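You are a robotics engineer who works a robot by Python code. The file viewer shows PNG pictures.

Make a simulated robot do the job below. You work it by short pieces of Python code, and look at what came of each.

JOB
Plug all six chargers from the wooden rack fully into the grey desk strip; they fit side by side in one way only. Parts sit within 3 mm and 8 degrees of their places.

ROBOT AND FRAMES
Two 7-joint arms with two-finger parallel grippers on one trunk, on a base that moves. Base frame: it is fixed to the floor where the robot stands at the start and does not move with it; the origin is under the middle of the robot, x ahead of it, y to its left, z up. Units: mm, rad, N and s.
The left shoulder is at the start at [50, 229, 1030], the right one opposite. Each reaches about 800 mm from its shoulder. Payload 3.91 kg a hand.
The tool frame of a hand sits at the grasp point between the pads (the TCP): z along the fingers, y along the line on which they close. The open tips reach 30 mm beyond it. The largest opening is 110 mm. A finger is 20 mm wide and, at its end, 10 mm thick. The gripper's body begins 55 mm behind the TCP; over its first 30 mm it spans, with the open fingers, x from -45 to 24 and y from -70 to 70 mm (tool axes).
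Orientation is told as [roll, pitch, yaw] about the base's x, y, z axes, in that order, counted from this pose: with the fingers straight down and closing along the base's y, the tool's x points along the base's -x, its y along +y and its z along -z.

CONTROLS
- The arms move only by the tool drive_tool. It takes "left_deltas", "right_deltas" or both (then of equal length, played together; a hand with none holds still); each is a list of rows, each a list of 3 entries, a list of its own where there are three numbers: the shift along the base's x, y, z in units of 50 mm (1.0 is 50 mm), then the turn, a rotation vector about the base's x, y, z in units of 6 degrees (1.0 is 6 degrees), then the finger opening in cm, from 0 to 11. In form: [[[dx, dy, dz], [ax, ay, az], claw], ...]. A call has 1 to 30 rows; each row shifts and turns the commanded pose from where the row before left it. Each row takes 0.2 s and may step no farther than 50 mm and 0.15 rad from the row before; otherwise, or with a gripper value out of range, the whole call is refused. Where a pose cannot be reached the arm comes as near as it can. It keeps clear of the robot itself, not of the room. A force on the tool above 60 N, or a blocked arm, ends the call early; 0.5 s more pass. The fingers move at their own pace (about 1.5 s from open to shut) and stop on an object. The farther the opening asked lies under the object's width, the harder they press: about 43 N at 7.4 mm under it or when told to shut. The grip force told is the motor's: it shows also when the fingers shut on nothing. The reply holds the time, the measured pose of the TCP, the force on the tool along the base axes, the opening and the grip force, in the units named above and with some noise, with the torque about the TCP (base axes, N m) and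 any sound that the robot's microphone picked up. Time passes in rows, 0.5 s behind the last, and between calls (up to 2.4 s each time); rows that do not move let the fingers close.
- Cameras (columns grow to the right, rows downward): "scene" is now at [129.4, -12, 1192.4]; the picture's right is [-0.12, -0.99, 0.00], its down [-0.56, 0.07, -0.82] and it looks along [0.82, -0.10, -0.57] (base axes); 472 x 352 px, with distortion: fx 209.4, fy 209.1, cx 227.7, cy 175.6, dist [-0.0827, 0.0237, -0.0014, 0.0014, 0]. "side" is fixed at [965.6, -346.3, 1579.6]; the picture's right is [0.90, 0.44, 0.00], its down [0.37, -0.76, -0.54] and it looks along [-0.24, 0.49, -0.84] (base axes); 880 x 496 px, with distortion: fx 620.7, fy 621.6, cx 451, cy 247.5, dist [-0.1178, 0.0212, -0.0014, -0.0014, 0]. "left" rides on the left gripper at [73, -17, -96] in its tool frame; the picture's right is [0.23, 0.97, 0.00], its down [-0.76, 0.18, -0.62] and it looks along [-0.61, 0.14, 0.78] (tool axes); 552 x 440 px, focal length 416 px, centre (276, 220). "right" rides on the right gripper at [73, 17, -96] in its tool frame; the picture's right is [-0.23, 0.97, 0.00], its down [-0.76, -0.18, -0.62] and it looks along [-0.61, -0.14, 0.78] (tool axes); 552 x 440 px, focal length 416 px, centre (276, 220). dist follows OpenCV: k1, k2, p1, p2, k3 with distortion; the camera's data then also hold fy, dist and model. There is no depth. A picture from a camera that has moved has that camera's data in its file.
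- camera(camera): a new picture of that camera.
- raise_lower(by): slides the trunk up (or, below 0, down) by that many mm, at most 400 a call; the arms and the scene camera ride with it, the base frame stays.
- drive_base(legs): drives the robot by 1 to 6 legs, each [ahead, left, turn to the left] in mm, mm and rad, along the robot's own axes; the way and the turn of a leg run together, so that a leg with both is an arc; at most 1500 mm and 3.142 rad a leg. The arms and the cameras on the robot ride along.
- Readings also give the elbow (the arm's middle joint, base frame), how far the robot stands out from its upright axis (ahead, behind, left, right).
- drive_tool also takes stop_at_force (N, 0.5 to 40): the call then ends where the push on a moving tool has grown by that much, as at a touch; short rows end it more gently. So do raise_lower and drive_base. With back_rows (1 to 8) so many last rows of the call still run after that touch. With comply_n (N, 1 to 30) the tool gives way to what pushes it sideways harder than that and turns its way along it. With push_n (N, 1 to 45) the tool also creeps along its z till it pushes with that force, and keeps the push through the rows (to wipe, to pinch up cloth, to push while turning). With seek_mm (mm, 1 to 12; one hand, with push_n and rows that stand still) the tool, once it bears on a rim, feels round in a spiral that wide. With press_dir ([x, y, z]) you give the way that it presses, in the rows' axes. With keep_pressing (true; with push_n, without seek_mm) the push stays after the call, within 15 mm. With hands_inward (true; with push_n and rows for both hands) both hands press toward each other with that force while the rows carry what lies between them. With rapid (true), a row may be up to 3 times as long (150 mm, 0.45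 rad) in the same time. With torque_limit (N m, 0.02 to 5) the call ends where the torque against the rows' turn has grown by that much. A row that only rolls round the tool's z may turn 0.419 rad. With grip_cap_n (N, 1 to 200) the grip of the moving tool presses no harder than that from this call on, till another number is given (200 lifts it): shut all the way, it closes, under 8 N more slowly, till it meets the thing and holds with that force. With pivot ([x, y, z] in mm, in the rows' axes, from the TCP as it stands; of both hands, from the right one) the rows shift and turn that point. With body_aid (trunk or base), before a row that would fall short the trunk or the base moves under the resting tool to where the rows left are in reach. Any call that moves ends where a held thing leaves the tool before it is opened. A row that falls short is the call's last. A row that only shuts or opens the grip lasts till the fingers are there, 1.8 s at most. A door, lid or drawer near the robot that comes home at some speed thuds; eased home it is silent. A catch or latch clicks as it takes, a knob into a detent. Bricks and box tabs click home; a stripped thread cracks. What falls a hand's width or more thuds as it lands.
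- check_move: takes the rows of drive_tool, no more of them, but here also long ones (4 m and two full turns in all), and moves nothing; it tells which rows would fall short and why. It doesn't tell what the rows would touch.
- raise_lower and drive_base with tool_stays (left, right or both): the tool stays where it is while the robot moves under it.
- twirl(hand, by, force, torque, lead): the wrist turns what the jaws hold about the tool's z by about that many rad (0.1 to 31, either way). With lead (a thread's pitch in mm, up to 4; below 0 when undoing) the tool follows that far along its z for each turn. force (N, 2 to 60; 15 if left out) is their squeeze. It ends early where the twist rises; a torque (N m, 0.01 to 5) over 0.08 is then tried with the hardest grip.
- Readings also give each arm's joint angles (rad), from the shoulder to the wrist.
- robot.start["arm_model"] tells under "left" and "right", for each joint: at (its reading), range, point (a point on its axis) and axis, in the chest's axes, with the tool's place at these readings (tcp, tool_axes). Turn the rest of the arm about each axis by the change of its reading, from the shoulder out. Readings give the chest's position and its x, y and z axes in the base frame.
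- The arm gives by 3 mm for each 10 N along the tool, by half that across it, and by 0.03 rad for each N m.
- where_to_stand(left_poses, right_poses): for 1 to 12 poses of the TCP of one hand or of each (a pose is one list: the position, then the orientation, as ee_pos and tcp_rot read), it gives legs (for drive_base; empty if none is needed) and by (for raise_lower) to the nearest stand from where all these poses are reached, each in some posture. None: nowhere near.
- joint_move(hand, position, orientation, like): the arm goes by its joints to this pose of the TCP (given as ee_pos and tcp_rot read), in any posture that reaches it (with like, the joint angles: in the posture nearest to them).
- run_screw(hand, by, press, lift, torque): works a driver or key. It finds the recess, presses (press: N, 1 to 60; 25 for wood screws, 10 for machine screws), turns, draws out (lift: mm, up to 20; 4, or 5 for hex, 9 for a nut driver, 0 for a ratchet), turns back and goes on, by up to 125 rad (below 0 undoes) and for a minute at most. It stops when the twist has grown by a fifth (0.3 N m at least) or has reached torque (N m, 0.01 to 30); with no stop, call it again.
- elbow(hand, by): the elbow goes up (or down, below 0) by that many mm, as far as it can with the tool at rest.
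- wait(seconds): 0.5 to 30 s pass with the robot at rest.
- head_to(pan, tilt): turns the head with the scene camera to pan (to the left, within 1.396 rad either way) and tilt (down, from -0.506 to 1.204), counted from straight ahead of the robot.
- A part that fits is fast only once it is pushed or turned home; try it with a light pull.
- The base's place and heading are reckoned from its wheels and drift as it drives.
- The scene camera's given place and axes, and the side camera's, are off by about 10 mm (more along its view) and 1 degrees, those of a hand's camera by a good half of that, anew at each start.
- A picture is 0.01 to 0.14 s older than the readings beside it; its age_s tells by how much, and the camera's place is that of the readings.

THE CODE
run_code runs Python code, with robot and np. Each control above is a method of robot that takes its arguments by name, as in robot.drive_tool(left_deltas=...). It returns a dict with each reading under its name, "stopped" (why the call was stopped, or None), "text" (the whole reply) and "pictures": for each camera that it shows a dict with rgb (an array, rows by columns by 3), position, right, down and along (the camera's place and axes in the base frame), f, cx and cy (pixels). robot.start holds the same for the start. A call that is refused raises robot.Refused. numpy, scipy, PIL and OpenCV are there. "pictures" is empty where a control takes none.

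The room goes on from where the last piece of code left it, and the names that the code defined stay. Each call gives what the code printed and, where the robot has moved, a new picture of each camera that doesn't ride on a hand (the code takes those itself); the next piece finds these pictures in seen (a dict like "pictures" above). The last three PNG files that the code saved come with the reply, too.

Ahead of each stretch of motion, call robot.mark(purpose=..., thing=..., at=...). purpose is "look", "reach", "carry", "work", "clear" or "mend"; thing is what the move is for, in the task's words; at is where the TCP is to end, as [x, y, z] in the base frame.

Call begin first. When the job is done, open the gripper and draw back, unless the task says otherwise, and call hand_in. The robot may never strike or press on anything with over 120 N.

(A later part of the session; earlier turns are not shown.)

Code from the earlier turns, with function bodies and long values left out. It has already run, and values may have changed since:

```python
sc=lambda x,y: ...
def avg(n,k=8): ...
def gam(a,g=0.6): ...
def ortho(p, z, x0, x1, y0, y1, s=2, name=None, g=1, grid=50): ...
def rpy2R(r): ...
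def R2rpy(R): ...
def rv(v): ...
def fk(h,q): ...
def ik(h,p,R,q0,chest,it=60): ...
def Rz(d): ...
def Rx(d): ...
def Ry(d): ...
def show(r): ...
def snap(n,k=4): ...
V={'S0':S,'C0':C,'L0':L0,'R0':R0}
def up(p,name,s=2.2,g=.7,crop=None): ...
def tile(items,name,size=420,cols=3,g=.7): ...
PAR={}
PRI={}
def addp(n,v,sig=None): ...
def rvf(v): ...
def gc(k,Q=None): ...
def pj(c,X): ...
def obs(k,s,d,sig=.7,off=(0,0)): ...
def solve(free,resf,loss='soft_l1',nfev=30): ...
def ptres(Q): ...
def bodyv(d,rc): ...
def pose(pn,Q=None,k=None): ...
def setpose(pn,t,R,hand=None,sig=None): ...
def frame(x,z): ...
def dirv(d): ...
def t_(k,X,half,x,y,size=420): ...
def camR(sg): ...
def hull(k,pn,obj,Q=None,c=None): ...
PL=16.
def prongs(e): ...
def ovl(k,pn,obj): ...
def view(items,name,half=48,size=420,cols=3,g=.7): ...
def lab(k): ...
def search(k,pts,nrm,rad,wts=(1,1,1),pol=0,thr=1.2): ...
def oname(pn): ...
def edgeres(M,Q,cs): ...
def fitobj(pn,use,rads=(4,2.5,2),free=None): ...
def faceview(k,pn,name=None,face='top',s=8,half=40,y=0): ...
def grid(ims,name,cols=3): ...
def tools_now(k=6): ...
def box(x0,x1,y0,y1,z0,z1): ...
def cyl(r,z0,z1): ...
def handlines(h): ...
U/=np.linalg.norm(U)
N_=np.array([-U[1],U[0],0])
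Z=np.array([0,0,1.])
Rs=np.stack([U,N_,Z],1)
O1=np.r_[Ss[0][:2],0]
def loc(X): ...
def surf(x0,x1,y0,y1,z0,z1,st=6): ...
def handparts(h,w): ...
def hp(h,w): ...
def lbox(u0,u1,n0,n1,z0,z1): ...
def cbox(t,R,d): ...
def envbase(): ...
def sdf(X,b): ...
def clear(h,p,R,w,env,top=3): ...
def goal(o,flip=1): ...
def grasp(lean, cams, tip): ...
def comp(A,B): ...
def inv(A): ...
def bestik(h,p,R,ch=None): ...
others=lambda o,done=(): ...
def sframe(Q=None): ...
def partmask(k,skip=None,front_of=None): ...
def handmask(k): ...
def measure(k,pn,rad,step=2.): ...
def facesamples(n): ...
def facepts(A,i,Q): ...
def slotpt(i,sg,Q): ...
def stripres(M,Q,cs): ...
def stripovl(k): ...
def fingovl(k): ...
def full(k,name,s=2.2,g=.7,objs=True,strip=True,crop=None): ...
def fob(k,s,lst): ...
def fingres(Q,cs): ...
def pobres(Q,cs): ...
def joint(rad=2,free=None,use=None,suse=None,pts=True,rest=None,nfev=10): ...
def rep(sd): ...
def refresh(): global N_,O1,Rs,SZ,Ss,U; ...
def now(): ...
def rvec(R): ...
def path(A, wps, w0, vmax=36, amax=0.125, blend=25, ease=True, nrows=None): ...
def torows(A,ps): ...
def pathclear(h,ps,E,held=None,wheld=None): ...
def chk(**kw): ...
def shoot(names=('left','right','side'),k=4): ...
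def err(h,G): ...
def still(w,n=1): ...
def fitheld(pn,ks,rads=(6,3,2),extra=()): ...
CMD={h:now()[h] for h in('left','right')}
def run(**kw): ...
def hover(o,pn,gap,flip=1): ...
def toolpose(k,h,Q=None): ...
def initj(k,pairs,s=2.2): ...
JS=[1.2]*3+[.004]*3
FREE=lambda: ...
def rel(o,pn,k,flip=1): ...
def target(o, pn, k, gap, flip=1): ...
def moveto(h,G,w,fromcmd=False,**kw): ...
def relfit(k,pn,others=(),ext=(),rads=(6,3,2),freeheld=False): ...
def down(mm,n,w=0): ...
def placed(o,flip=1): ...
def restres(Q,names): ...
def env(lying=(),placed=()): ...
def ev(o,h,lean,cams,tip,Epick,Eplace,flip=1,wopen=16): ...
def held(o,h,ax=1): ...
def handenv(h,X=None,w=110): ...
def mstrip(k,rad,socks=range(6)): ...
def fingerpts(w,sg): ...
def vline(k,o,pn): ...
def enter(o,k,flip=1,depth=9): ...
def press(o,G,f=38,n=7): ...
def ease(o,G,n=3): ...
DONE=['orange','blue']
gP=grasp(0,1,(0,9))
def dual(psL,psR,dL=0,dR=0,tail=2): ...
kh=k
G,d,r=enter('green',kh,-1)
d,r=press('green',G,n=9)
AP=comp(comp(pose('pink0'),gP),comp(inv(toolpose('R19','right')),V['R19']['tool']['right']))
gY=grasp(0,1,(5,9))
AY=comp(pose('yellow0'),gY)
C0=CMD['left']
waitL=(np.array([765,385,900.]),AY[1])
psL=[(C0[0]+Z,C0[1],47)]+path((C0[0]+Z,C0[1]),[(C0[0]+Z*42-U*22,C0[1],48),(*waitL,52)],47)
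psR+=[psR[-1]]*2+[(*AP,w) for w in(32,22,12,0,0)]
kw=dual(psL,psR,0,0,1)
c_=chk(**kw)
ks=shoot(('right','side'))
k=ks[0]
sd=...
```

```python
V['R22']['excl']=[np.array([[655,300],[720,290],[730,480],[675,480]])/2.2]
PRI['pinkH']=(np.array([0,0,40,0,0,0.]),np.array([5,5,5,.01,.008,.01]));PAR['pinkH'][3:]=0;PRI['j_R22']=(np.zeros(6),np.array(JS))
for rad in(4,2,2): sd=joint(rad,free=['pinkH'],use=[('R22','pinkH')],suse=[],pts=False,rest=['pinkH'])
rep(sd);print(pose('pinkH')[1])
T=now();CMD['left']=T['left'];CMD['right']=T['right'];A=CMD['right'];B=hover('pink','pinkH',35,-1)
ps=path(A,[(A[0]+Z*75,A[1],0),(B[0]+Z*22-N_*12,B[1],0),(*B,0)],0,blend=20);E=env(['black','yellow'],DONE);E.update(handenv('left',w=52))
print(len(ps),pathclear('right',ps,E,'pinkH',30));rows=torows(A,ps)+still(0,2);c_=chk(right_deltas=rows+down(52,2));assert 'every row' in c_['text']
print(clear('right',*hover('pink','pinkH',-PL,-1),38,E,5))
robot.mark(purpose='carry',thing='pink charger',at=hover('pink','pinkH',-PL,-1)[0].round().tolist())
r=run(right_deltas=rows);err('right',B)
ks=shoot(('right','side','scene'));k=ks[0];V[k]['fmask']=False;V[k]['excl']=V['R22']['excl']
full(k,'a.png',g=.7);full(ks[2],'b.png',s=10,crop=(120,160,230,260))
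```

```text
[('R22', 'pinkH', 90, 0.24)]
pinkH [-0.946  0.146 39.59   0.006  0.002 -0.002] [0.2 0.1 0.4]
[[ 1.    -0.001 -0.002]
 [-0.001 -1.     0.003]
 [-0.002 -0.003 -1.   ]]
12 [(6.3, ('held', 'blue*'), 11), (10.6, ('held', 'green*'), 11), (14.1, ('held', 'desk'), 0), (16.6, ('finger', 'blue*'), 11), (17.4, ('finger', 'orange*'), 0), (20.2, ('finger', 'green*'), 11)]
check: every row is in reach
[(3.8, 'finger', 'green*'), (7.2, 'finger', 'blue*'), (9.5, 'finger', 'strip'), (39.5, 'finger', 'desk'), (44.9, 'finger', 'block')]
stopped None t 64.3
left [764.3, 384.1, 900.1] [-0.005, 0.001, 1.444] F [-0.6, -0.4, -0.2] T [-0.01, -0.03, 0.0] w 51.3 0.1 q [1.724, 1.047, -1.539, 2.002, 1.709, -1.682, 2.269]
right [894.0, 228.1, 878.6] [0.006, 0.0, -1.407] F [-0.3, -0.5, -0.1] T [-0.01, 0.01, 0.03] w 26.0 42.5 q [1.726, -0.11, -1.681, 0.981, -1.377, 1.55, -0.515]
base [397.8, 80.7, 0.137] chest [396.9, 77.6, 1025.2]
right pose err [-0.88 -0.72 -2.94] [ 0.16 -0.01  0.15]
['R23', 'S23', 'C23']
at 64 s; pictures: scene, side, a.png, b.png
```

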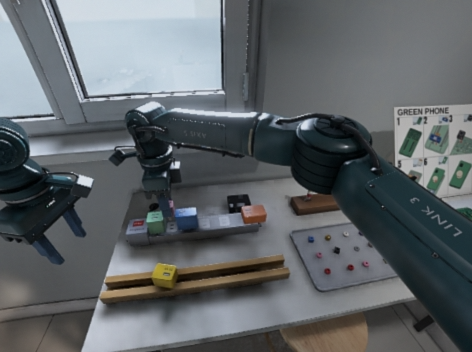

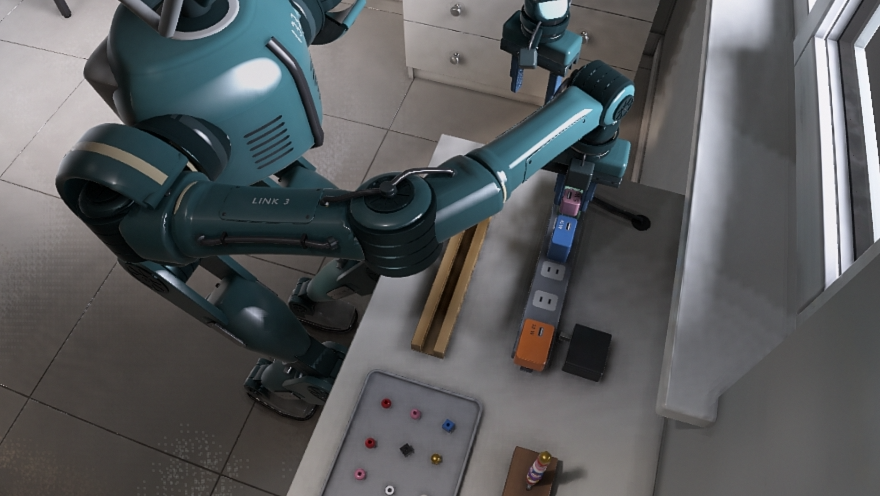

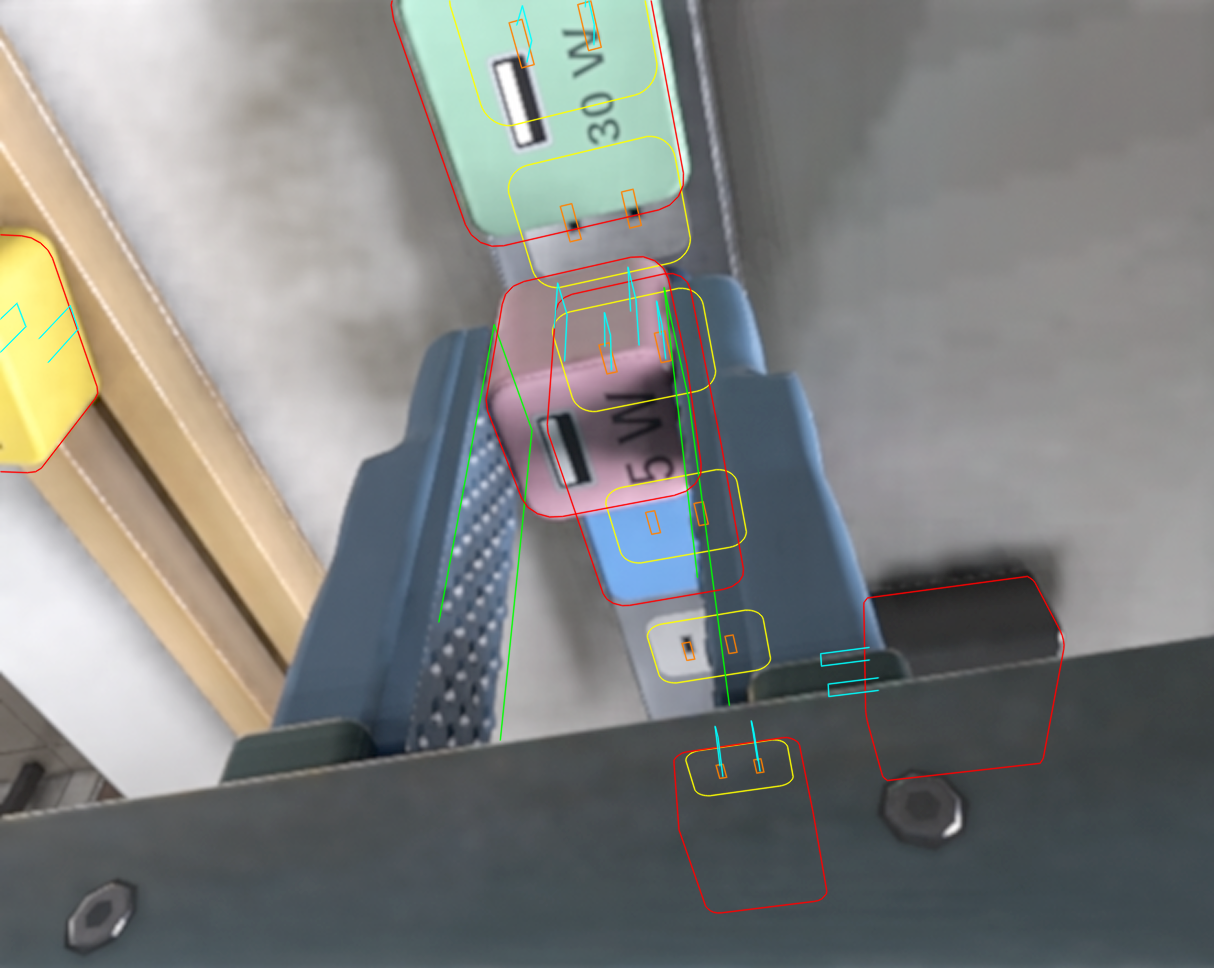

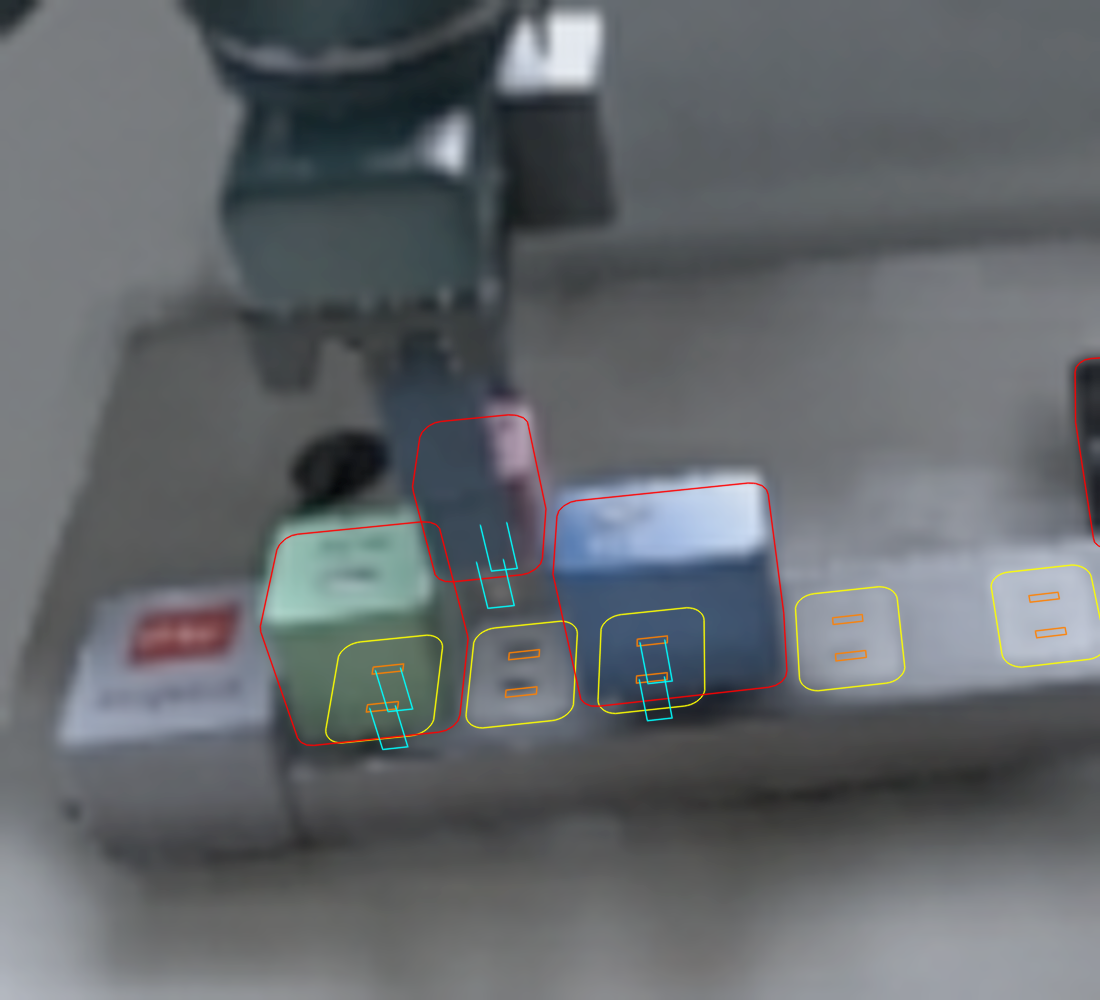

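```python
PRI['j_R23']=(np.zeros(6),np.array(JS));V['R22']['objs']=[o for o in V['R22']['objs']]
useR=[('R23','pinkH'),('R22','pinkH'),('S23','pinkH'),('R23','green1'),('R23','blue1'),('R23','yellow0'),('R23','black0'),('R22','orange1'),('R19','pink0'),('R19','orange1'),('R2','pink0'),('R2','black0'),('R2','blue0'),('R6','pink0')]
for rad in(6,3,2): sd=joint(rad,free=['m_right','pinkH','j_R23','j_R22','j_R19','j_R2','j_R6'],use=useR,suse=['R23','R2','R6'],pts=True,rest=['pinkH'])
rep(sd);rel('pink','pinkH','R23',-1)
full('R23','a.png',s=3.8,g=.8,crop=(150,0,400,340));full('S23','b.png',s=9,crop=(530,170,620,280))
```

```text
[('R23', 'pinkH', 90, 0.45), ('R22', 'pinkH', 90, 0.25), ('S23', 'pinkH', 5, 0.78), ('R23', 'green1', 96, 0.28), ('R23', 'blue1', 31, 0.46), ('R23', 'yellow0', 51, 0.21), ('R23', 'black0', 39, 0.51), ('R22', 'orange1', 98, 0.09), ('R19', 'pink0', 91, 0.16), ('R19', 'orange1', 26, 0.23), ('R2', 'pink0', 47, 0.19), ('R2', 'black0', 71, 0.23), ('R2', 'blue0', 62, 0.22), ('R6', 'pink0', 47, 0.17), ('R23', 'strip', 2, 1, 0.46), ('R2', 'strip', 3, 2, 0.17), ('R6', 'strip', 2, 0, 0.08)]
m_right [ 1.828 -1.714  3.395 -0.007  0.001  0.009] [0.2 0.3 0.3]
pinkH [-0.949  0.032 39.284  0.011  0.002 -0.004] [0.3 0.2 0.4]
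j_R23 [-1.684 -0.627  1.4   -0.001 -0.004  0.004] [0.3 0.3 0.4]
j_R22 [-0.934 -0.18   0.262  0.001 -0.    -0.002] [0.4 0.6 1.1]
j_R19 [-1.14  -0.452 -0.095  0.001 -0.    -0.002] [0.5 0.5 0.6]
j_R2 [ 0.644  0.424 -0.879  0.    -0.    -0.002] [0.7 0.6 0.5]
j_R6 [ 0.11  -0.053 -0.221 -0.001  0.     0.   ] [0.9 0.9 0.9]
tips-socket (u,n,z) [ 1.1  -2.04 33.83] rot about u,n,z [-0.01  0.04  0.51]
at 64 s; pictures: a.png, b.png
```

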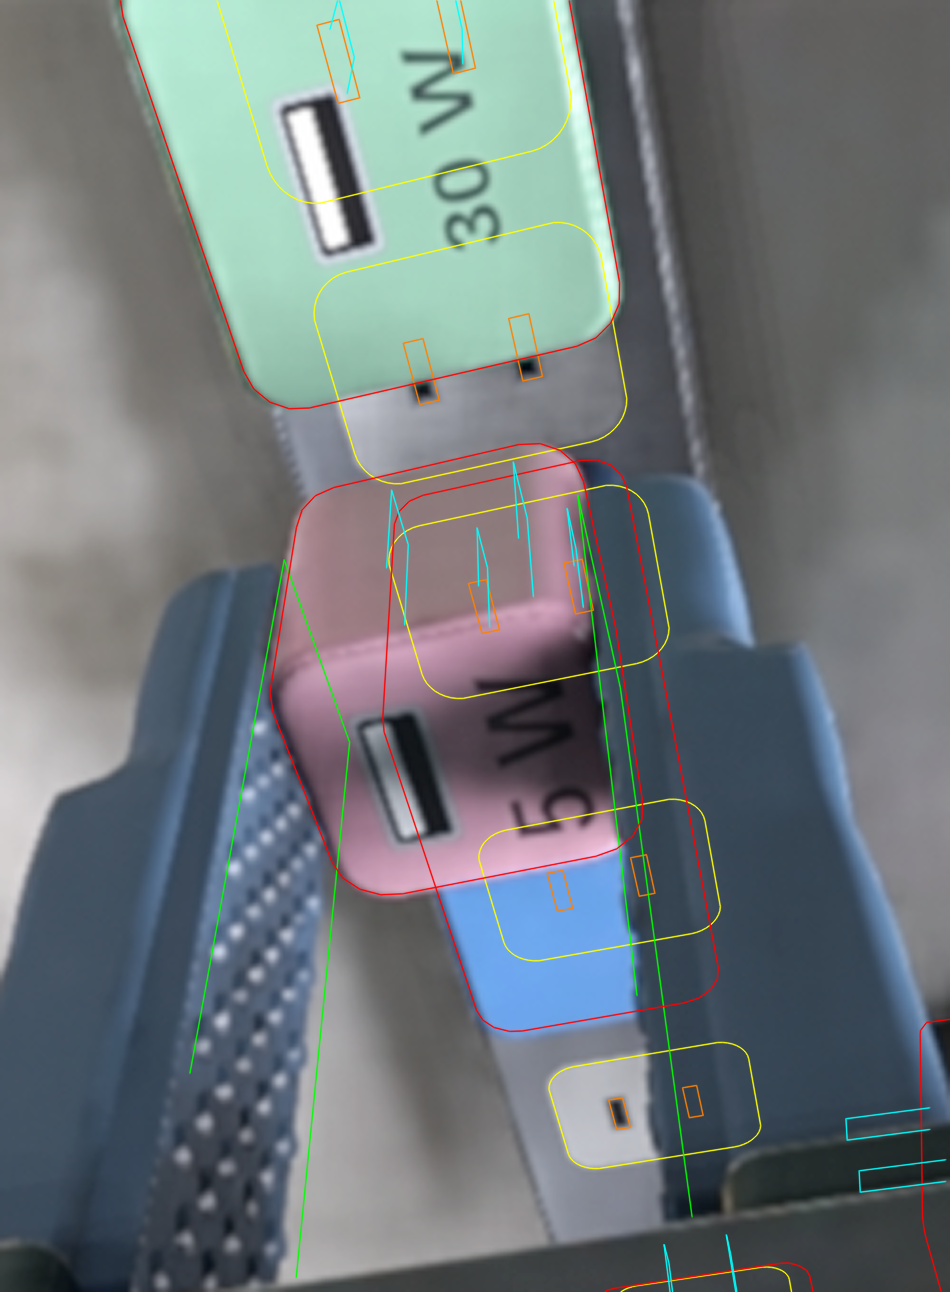

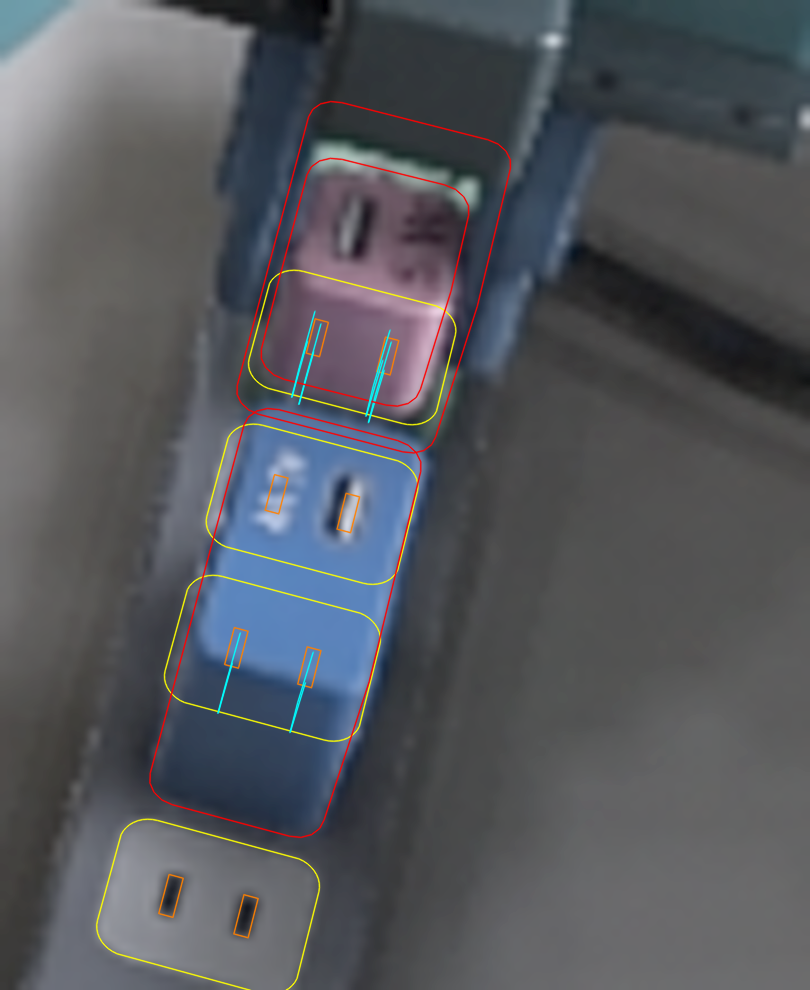

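```python
_pm=partmask
def partmask(k,skip=None,front_of=None):
    if V[k].get('nomask') and skip is not None: return np.zeros(V[k]['rgb'].shape[:2],np.uint8)
    return _pm(k,skip,front_of)
V['S23']['nomask']=True
PAR['pinkH'][:3]+=np.array([-.8,0,1.2])
for rad in(2,2): sd=joint(rad,free=['pinkH','j_R23','d_pink'],use=[('R23','pinkH'),('S23','pinkH'),('S23','pinkH'),('R23','green1'),('R23','blue1'),('R23','yellow0'),('R23','black0'),('R19','pink0')],suse=['R23'],pts=False,rest=['pinkH'])
rep(sd);rel('pink','pinkH','R23',-1)
view([('S23','pinkH'),('R23','pinkH')],'a.png',half=30,size=620,cols=2)
```

```text
[('R23', 'pinkH', 83, 0.28), ('S23', 'pinkH', 38, 0.58), ('S23', 'pinkH', 38, 0.58), ('R23', 'green1', 96, 0.36), ('R23', 'blue1', 31, 0.58), ('R23', 'yellow0', 51, 0.23), ('R23', 'black0', 38, 0.45), ('R19', 'pink0', 91, 0.23), ('R23', 'strip', 2, 1, 0.44)]
pinkH [-1.719  0.185 40.298  0.006  0.004 -0.004] [0.2 0.1 0.4]
j_R23 [-1.457 -0.618  1.223 -0.002 -0.002  0.004] [0.2 0.2 0.3]
d_pink [25.941 26.683 29.284] [0.23 0.14 0.33]
tips-socket (u,n,z) [ 1.91 -1.77 32.69] rot about u,n,z [0.21 0.13 0.52]
at 64 s; pictures: a.png
```

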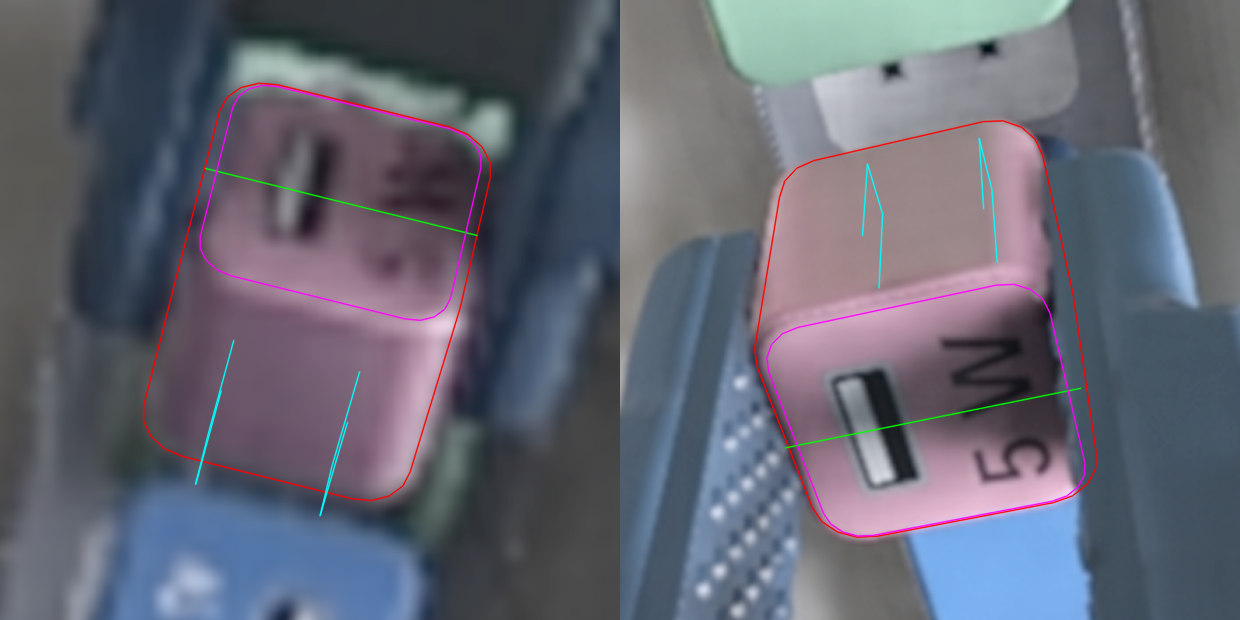

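```python
CMD['right']=now()['right'];G=target('pink','pinkH','R23',31,-1);G=(G[0]-N_*.15+U*.1,G[1])
r=run(right_deltas=moveto('right',G,0,True,nrows=1,ease=False)+down(2,1)+down(25,5),stop_at_force=6);err('right',CMD['right'])
ks=shoot(('right','side'));k=ks[0];V[k]['fmask']=False;V[k]['excl']=V['R22']['excl'];PRI['j_'+k]=(np.zeros(6),np.array(JS));PAR['j_'+k]=PAR['j_R23'].copy()
for rad in(5,3,2): sd=joint(rad,free=['j_'+k],use=[(k,'green1'),(k,'blue1'),(k,'yellow0'),(k,'black0')],suse=[k],pts=False,rest=['pinkH'])
rep(sd);rel('pink','pinkH',k,-1)
full(k,'a.png',s=3.8,g=.8,crop=(150,0,400,340));view([(ks[1],'pinkH')],'b.png',half=40,size=620,cols=1)
```

```text
stopped None t 66.1
left [764.3, 384.2, 900.0] [-0.005, 0.001, 1.444] F [0.6, 0.1, -0.5] T [0.0, -0.01, -0.01] w 51.3 0.0 q [1.724, 1.047, -1.539, 2.002, 1.709, -1.682, 2.269]
right [896.0, 231.3, 851.4] [0.005, -0.001, -1.416] F [0.6, 0.3, 0.4] T [0.02, 0.0, -0.01] w 26.0 42.5 q [1.679, -0.119, -1.707, 0.97, -1.403, 1.508, -0.508]
base [397.8, 80.7, 0.137] chest [397.0, 77.6, 1025.2]
right pose err [ 1.11 -0.54  1.43] [ 0.04 -0.25 -0.01]
['R24', 'S24']
[('R24', 'green1', 135, 0.26), ('R24', 'blue1', 38, 1.07), ('R24', 'yellow0', 25, 0.39), ('R24', 'black0', 27, 1.27), ('R24', 'strip', 0, 0, 0.0)]
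j_R24 [-2.426  2.392 -0.37  -0.018 -0.005  0.002] [0.2 0.2 0.2]
tips-socket (u,n,z) [0.14 0.4  5.09] rot about u,n,z [ 0.25 -0.94 -0.16]
at 66 s; pictures: scene, side, a.png, b.png
```

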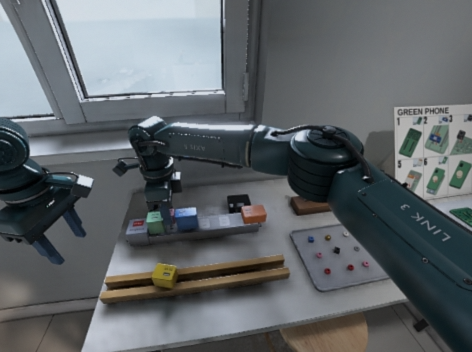

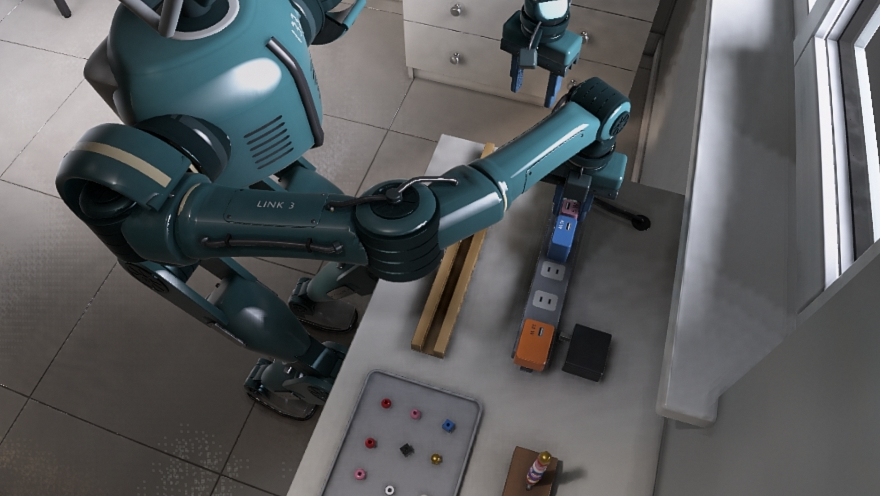

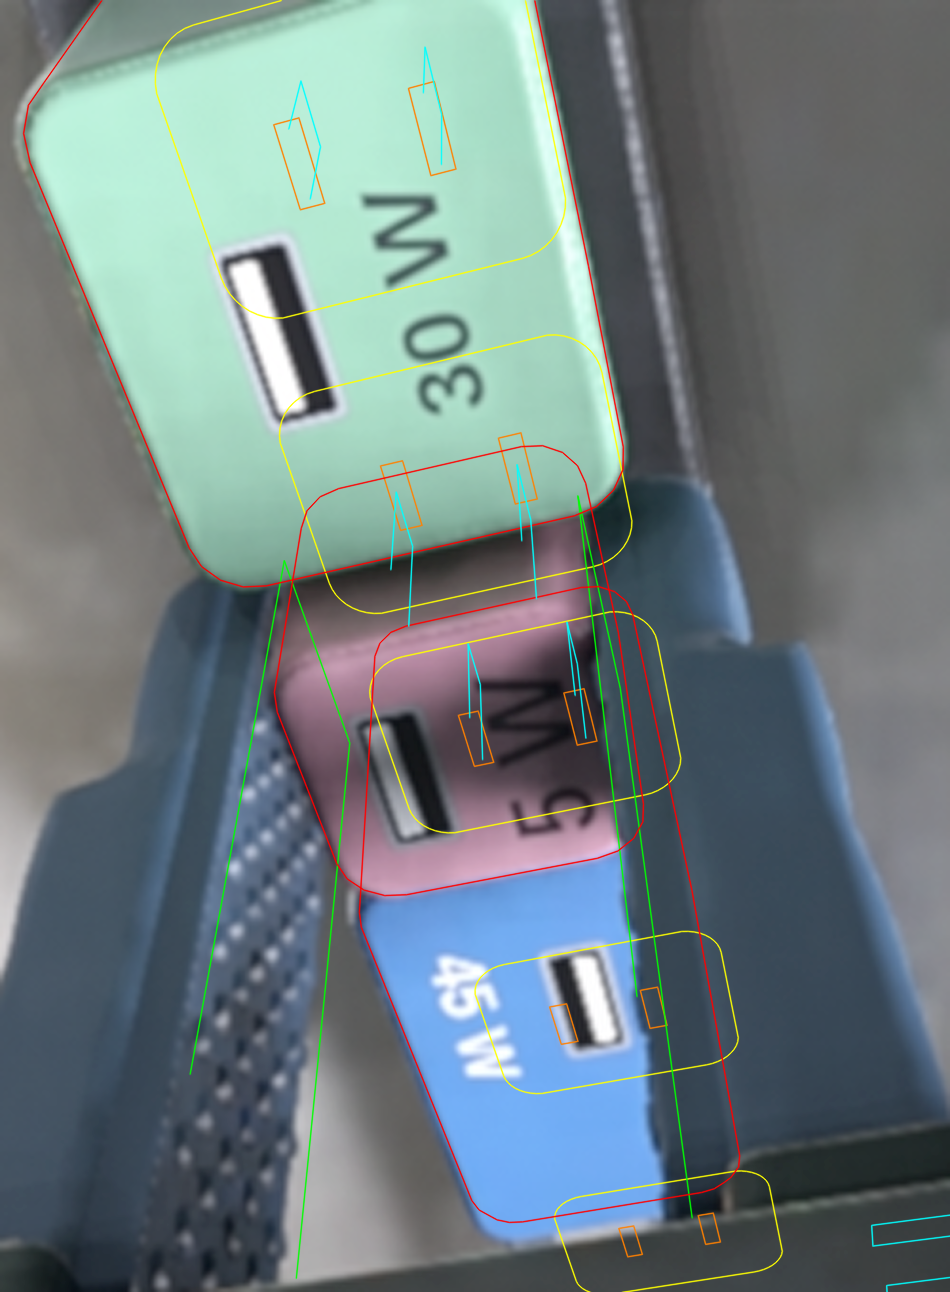

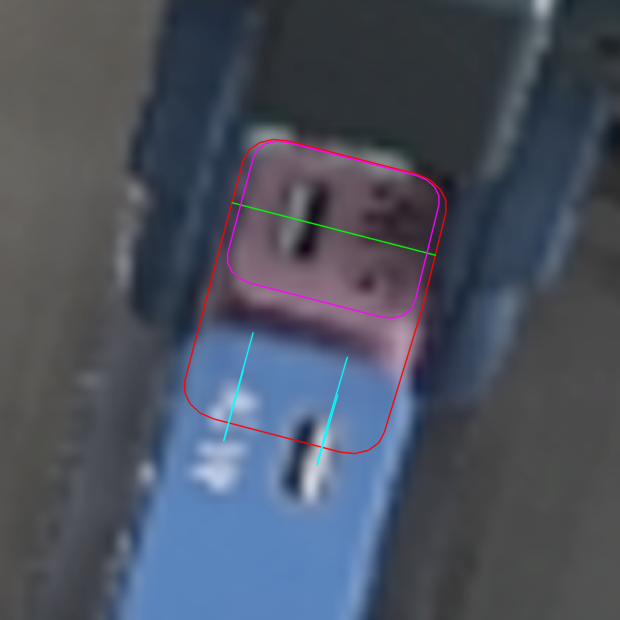

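```python
PAR['j_'+k]=PAR['j_R23'].copy();rel('pink','pinkH',k,-1)
PRI['j_'+k]=(PAR['j_R23'].copy(),np.array([.6]*3+[.001]*3));V[k]['excl']=V['R22']['excl']+[np.array([[0,0],[552,0],[552,25],[0,40]])]
for rad in(4,3,2): sd=joint(rad,free=['j_'+k],use=[(k,'green1'),(k,'blue1'),(k,'yellow0'),(k,'black0')],suse=[],pts=False,rest=['pinkH'])
rep(sd);rel('pink','pinkH',k,-1);full(k,'a.png',g=.8)
```

```text
tips-socket (u,n,z) [0.82 1.11 5.43] rot about u,n,z [ 0.26  0.01 -0.01]
[('R24', 'green1', 110, 0.25), ('R24', 'blue1', 35, 0.18), ('R24', 'yellow0', 27, 0.18), ('R24', 'black0', 22, 0.58)]
j_R24 [-2.121  0.412  0.51  -0.001 -0.001  0.003] [0.1 0.2 0.2]
tips-socket (u,n,z) [-0.49  0.37  4.65] rot about u,n,z [ 0.21  0.07 -0.1 ]
at 66 s; pictures: a.png
```

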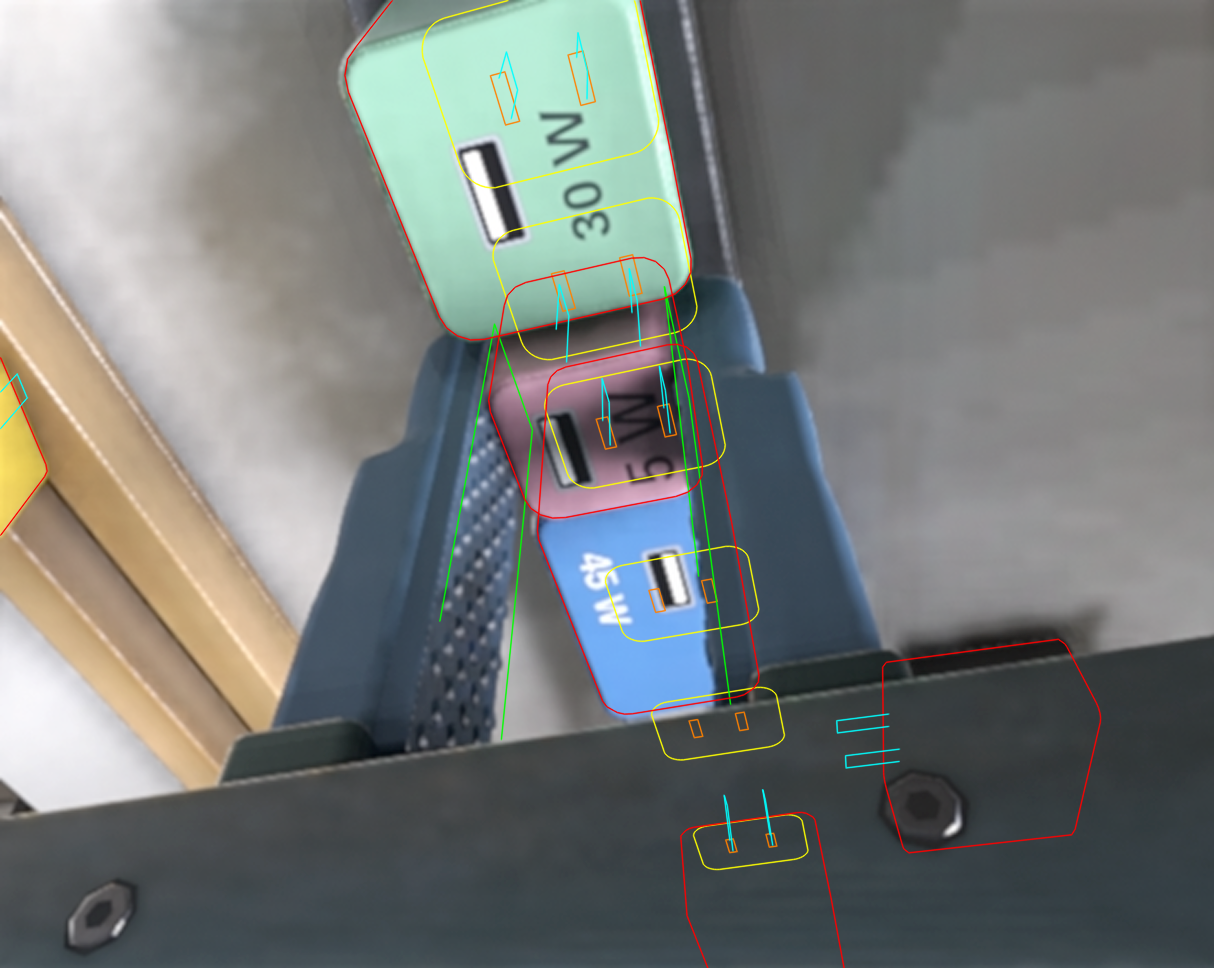

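```python
CMD['right']=now()['right'];kh=k
G,d,r=enter('pink',kh,-1)
if d>3.5: d,r=press('pink',G,n=8)
ks=shoot(('right','side','scene'));k=ks[0];V[k]['fmask']=False;PAR['j_'+k]=PAR['j_'+kh].copy()
full(k,'a.png',g=.8);full(ks[2],'b.png',s=10,crop=(120,160,230,260))
```

```text
stopped None t 67.6
left [764.0, 384.0, 900.3] [-0.005, 0.001, 1.444] F [-0.4, -0.5, 0.5] T [-0.01, -0.02, -0.01] w 51.3 0.1 q [1.724, 1.047, -1.541, 2.002, 1.707, -1.681, 2.269]
right [895.0, 230.5, 841.8] [0.001, 0.0, -1.421] F [1.5, 0.6, 6.9] T [-0.01, -0.06, 0.0] w 26.0 42.8 q [1.66, -0.117, -1.714, 0.972, -1.412, 1.492, -0.506]
base [397.8, 80.7, 0.137] chest [396.5, 77.5, 1025.4]
depth 6.0
stopped None t 69.3
left [763.8, 384.6, 902.2] [-0.008, 0.0, 1.442] F [0.1, -0.5, -1.1] T [-0.01, -0.02, -0.01] w 51.3 0.0 q [1.723, 1.047, -1.541, 2.002, 1.707, -1.681, 2.269]
right [895.9, 230.2, 831.3] [0.006, 0.0, -1.419] F [0.5, -2.0, 38.2] T [-0.33, 0.14, 0.0] w 26.0 42.4 q [1.639, -0.126, -1.724, 0.958, -1.424, 1.477, -0.511]
base [397.8, 80.7, 0.137] chest [394.6, 77.6, 1025.6]
  >> heard: snap
depth 17.0
['R25', 'S25', 'C25']
at 69 s; pictures: scene, side, a.png, b.png
```

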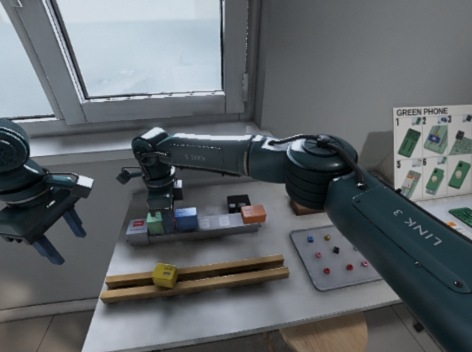

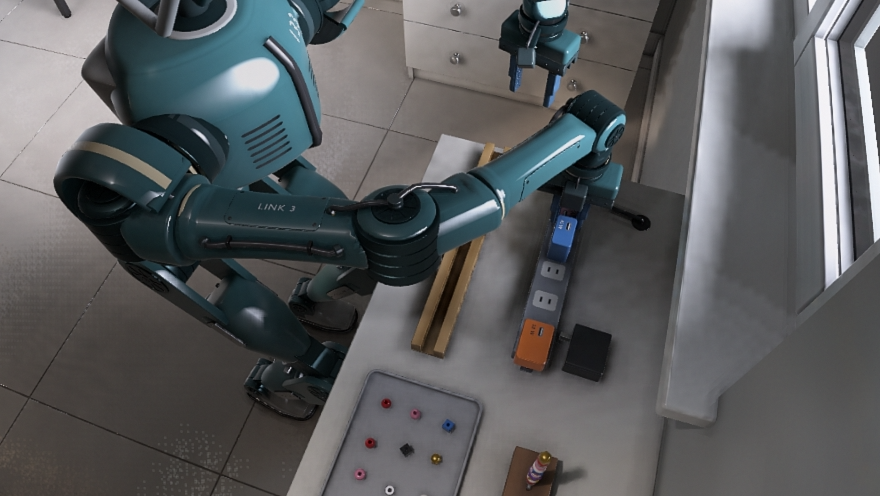

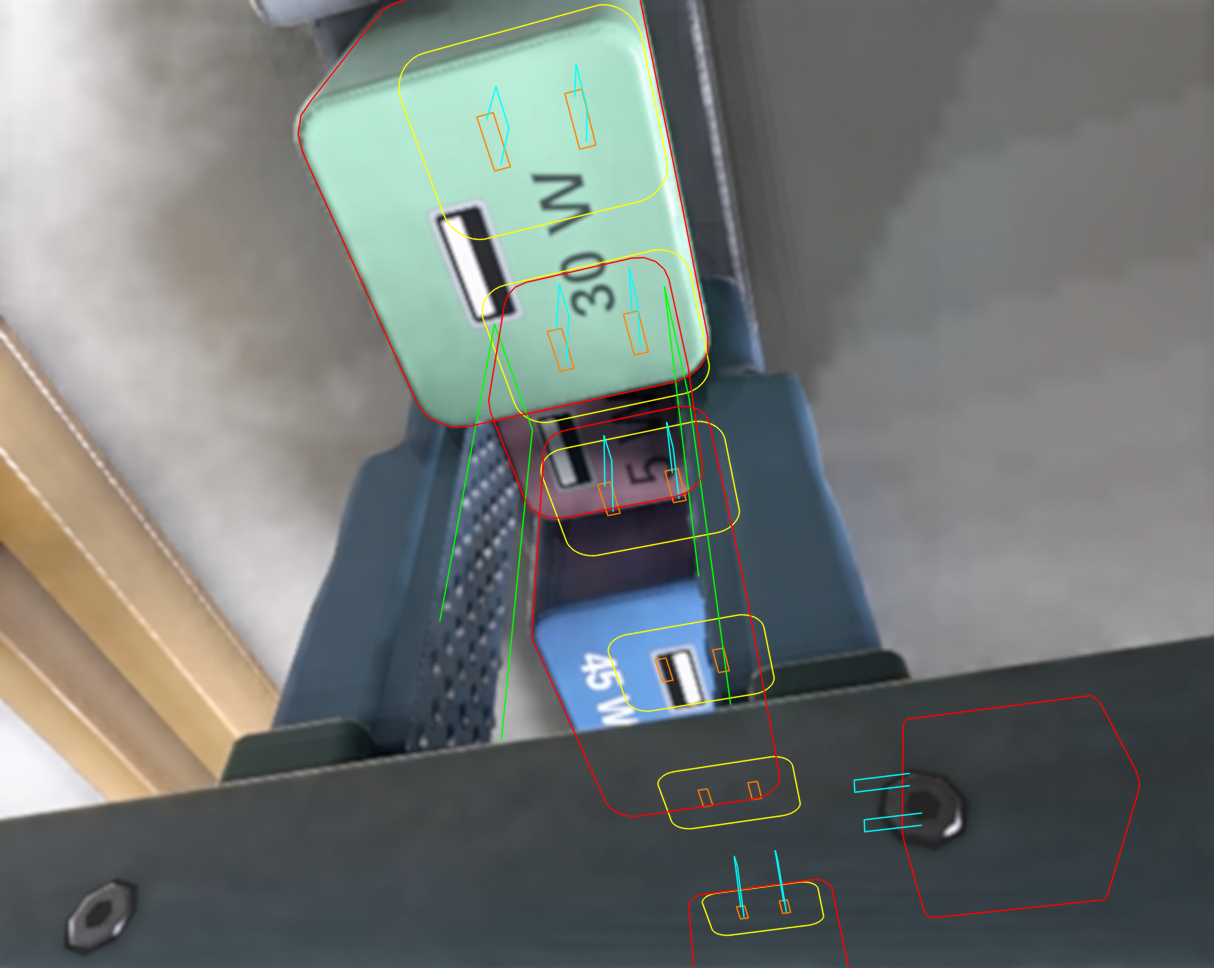

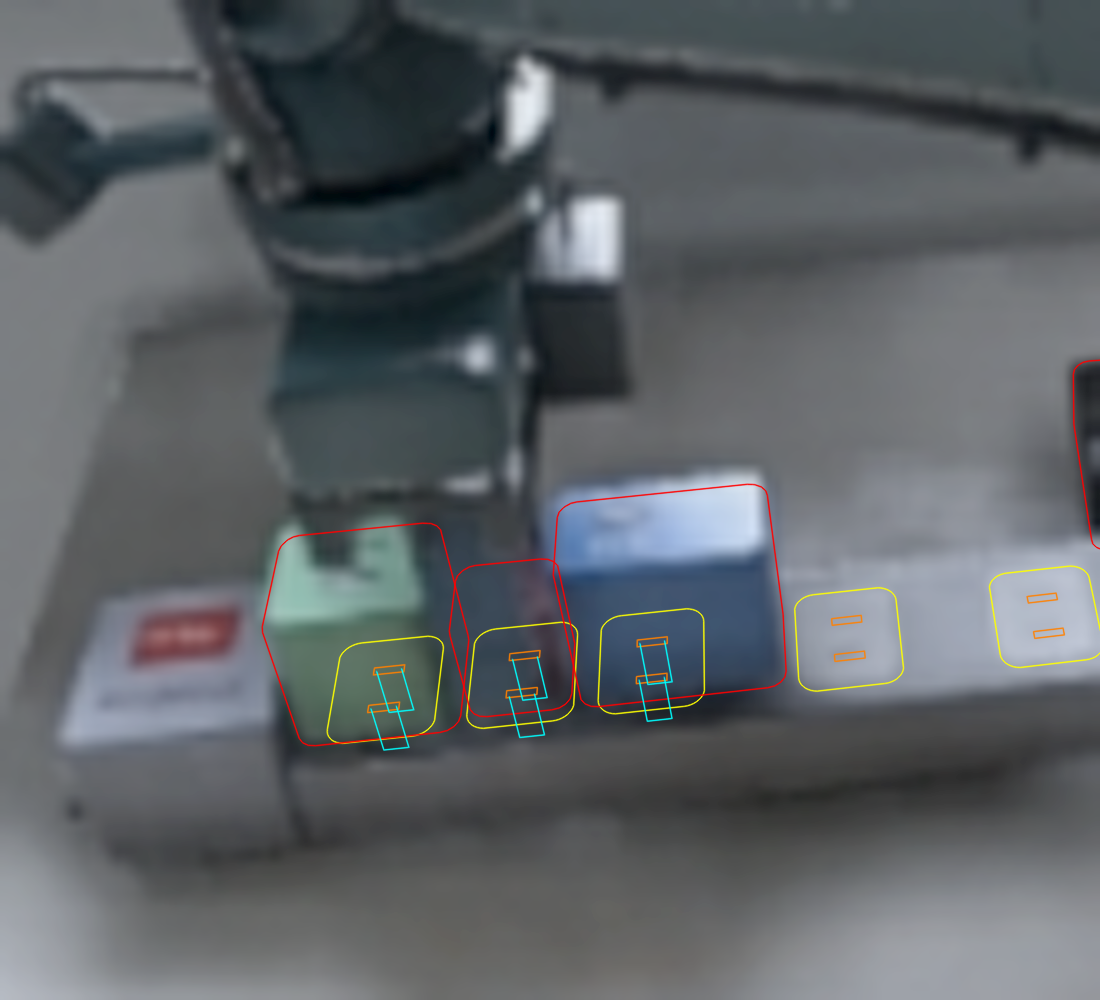

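```python
ease('pink',G);placed('pink',-1);DONE.append('pink');CMD['left']=now()['left']
CH=(np.array([397,78,1026.]),Rz(np.degrees(.139)))
gK=(np.array([0,19.,26]),frame((0,0,-1),(0,-1,0)))      # right hand on the ends of black
gK2=grasp(0,1,(7,24))                                   # left hand from the USB side
AK=comp(pose('black0'),gK);print('pick',AK[0],R2rpy(AK[1]),clear('right',*AK,88,env(['yellow'],DONE),5),bestik('right',*AK))
Rg=goal('black')[1]
for u,n,z in((290,5,905),(215,0,905),(215,-15,905)):
    X=(O1+Rs@np.array([u,n,z-26.]),Rg);HR=comp(X,gK);HL=comp(X,gK2);E=env([],DONE+['yellow'])
    print(u,n,z,'R',clear('right',*HR,70,E,2),[np.round(x,2) for x in bestik('right',*HR)])
    print('   L',clear('left',*HL,54,handenv('right',HR,66),2),[np.round(x,2) for x in bestik('left',HL[0]+Z*45,HL[1])])
    chk(right_deltas=torows(CMD['right'],[(AK[0]+Z*60,AK[1],84),(*AK,84),(AK[0]+Z*60,AK[1],84),(*HR,84)]))
print(clear('left',*comp(goal('black'),gK2),46,env([],DONE+['yellow']),4))
```

```text
stopped None t 70.2
left [765.6, 386.4, 900.3] [-0.004, 0.002, 1.444] F [-0.1, -0.8, 0.6] T [0.03, 0.02, -0.01] w 51.3 0.0 q [1.726, 1.047, -1.539, 2.0, 1.709, -1.684, 2.269]
right [896.0, 230.2, 831.3] [0.004, 0.0, -1.419] F [2.2, 0.8, 1.4] T [-0.03, -0.17, -0.01] w 26.0 42.9 q [1.644, -0.12, -1.723, 0.972, -1.422, 1.478, -0.504]
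base [397.8, 80.7, 0.137] chest [397.8, 79.1, 1025.0]
pick [998.393  52.399 794.403] [0.001 0.    0.113] [(3.8, 'finger', 'desk'), (26.2, 'wrist', 'sill'), (34.4, 'body', 'sill'), (38.4, 'finger', 'strip'), (41.2, 'finger', 'orange*')] (array([ 1.435,  0.262, -1.447,  0.982, -1.728,  1.571, -2.403]), np.float64(0.00017792369724718975), np.float64(8.479771340646959e-07), array([ 785.9  , -160.436,  987.368]))
290 5 905 R [(11.2, 'cam', 'rack'), (35.2, 'cam', 'desk')] [array([ 1.65,  0.84, -2.14,  2.26, -0.35, -1.46,  1.99]), np.float64(0.0), np.float64(0.0), array([ 726.53, -328.41, 1032.67])]
   L [(16.0, 'finger', 'right_f1'), (30.0, 'finger', 'right_f2')] [array([ 1.9 , -0.4 , -1.65,  0.49,  1.89, -1.63, -0.59]), np.float64(20.42), np.float64(0.11), array([ 700.14,  211.15, 1096.35])]
check: right hand would fall short: row 4 (row 4: joint 3, 5 at its end (1 is at the shoulder); short by 28.0 mm and 0.349 rad; another posture of the arm reaches the last pose; with body_aid the robot looks for a place from which the rows are in reach)
215 0 905 R [(11.2, 'cam', 'rack'), (35.2, 'cam', 'desk')] [array([ 1.68,  0.53, -2.14,  2.21, -0.19, -1.68,  2.04]), np.float64(0.0), np.float64(0.0), array([ 771.06, -243.88, 1044.4 ])]
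   L [(16.0, 'finger', 'right_f1'), (30.0, 'finger', 'right_f2')] [array([ 1.72, -0.26, -1.21,  0.72,  1.42, -1.89, -0.57]), np.float64(0.0), np.float64(0.0), array([ 716.32,  256.48, 1076.2 ])]
check: right hand would fall short: row 4 (row 4: joint 3, 5 at its end (1 is at the shoulder); short by 9.0 mm and 0.14 rad; another posture of the arm reaches the last pose; with body_aid the robot looks for a place from which the rows are in reach)
215 -15 905 R [(11.2, 'cam', 'rack'), (35.2, 'cam', 'desk')] [array([ 1.65,  0.54, -2.13,  2.25, -0.21, -1.72,  2.02]), np.float64(0.0), np.float64(0.0), array([ 770.55, -246.29, 1037.93])]
   L [(16.0, 'finger', 'right_f1'), (30.0, 'finger', 'right_f2')] [array([ 1.7 , -0.22, -1.21,  0.84,  1.44, -1.91, -0.49]), np.float64(0.0), np.float64(0.0), array([ 719.01,  268.76, 1071.78])]
check: right hand would fall short: row 4 (row 4: joint 3, 5 at its end (1 is at the shoulder); short by 10.0 mm and 0.14 rad; another posture of the arm reaches the last pose; with body_aid the robot looks for a place from which the rows are in reach)
[(19.4, 'finger', 'yellow*'), (24.0, 'finger', 'strip'), (32.6, 'finger', 'orange*'), (54.1, 'finger', 'desk')]
at 70 s; pictures: scene, side
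```

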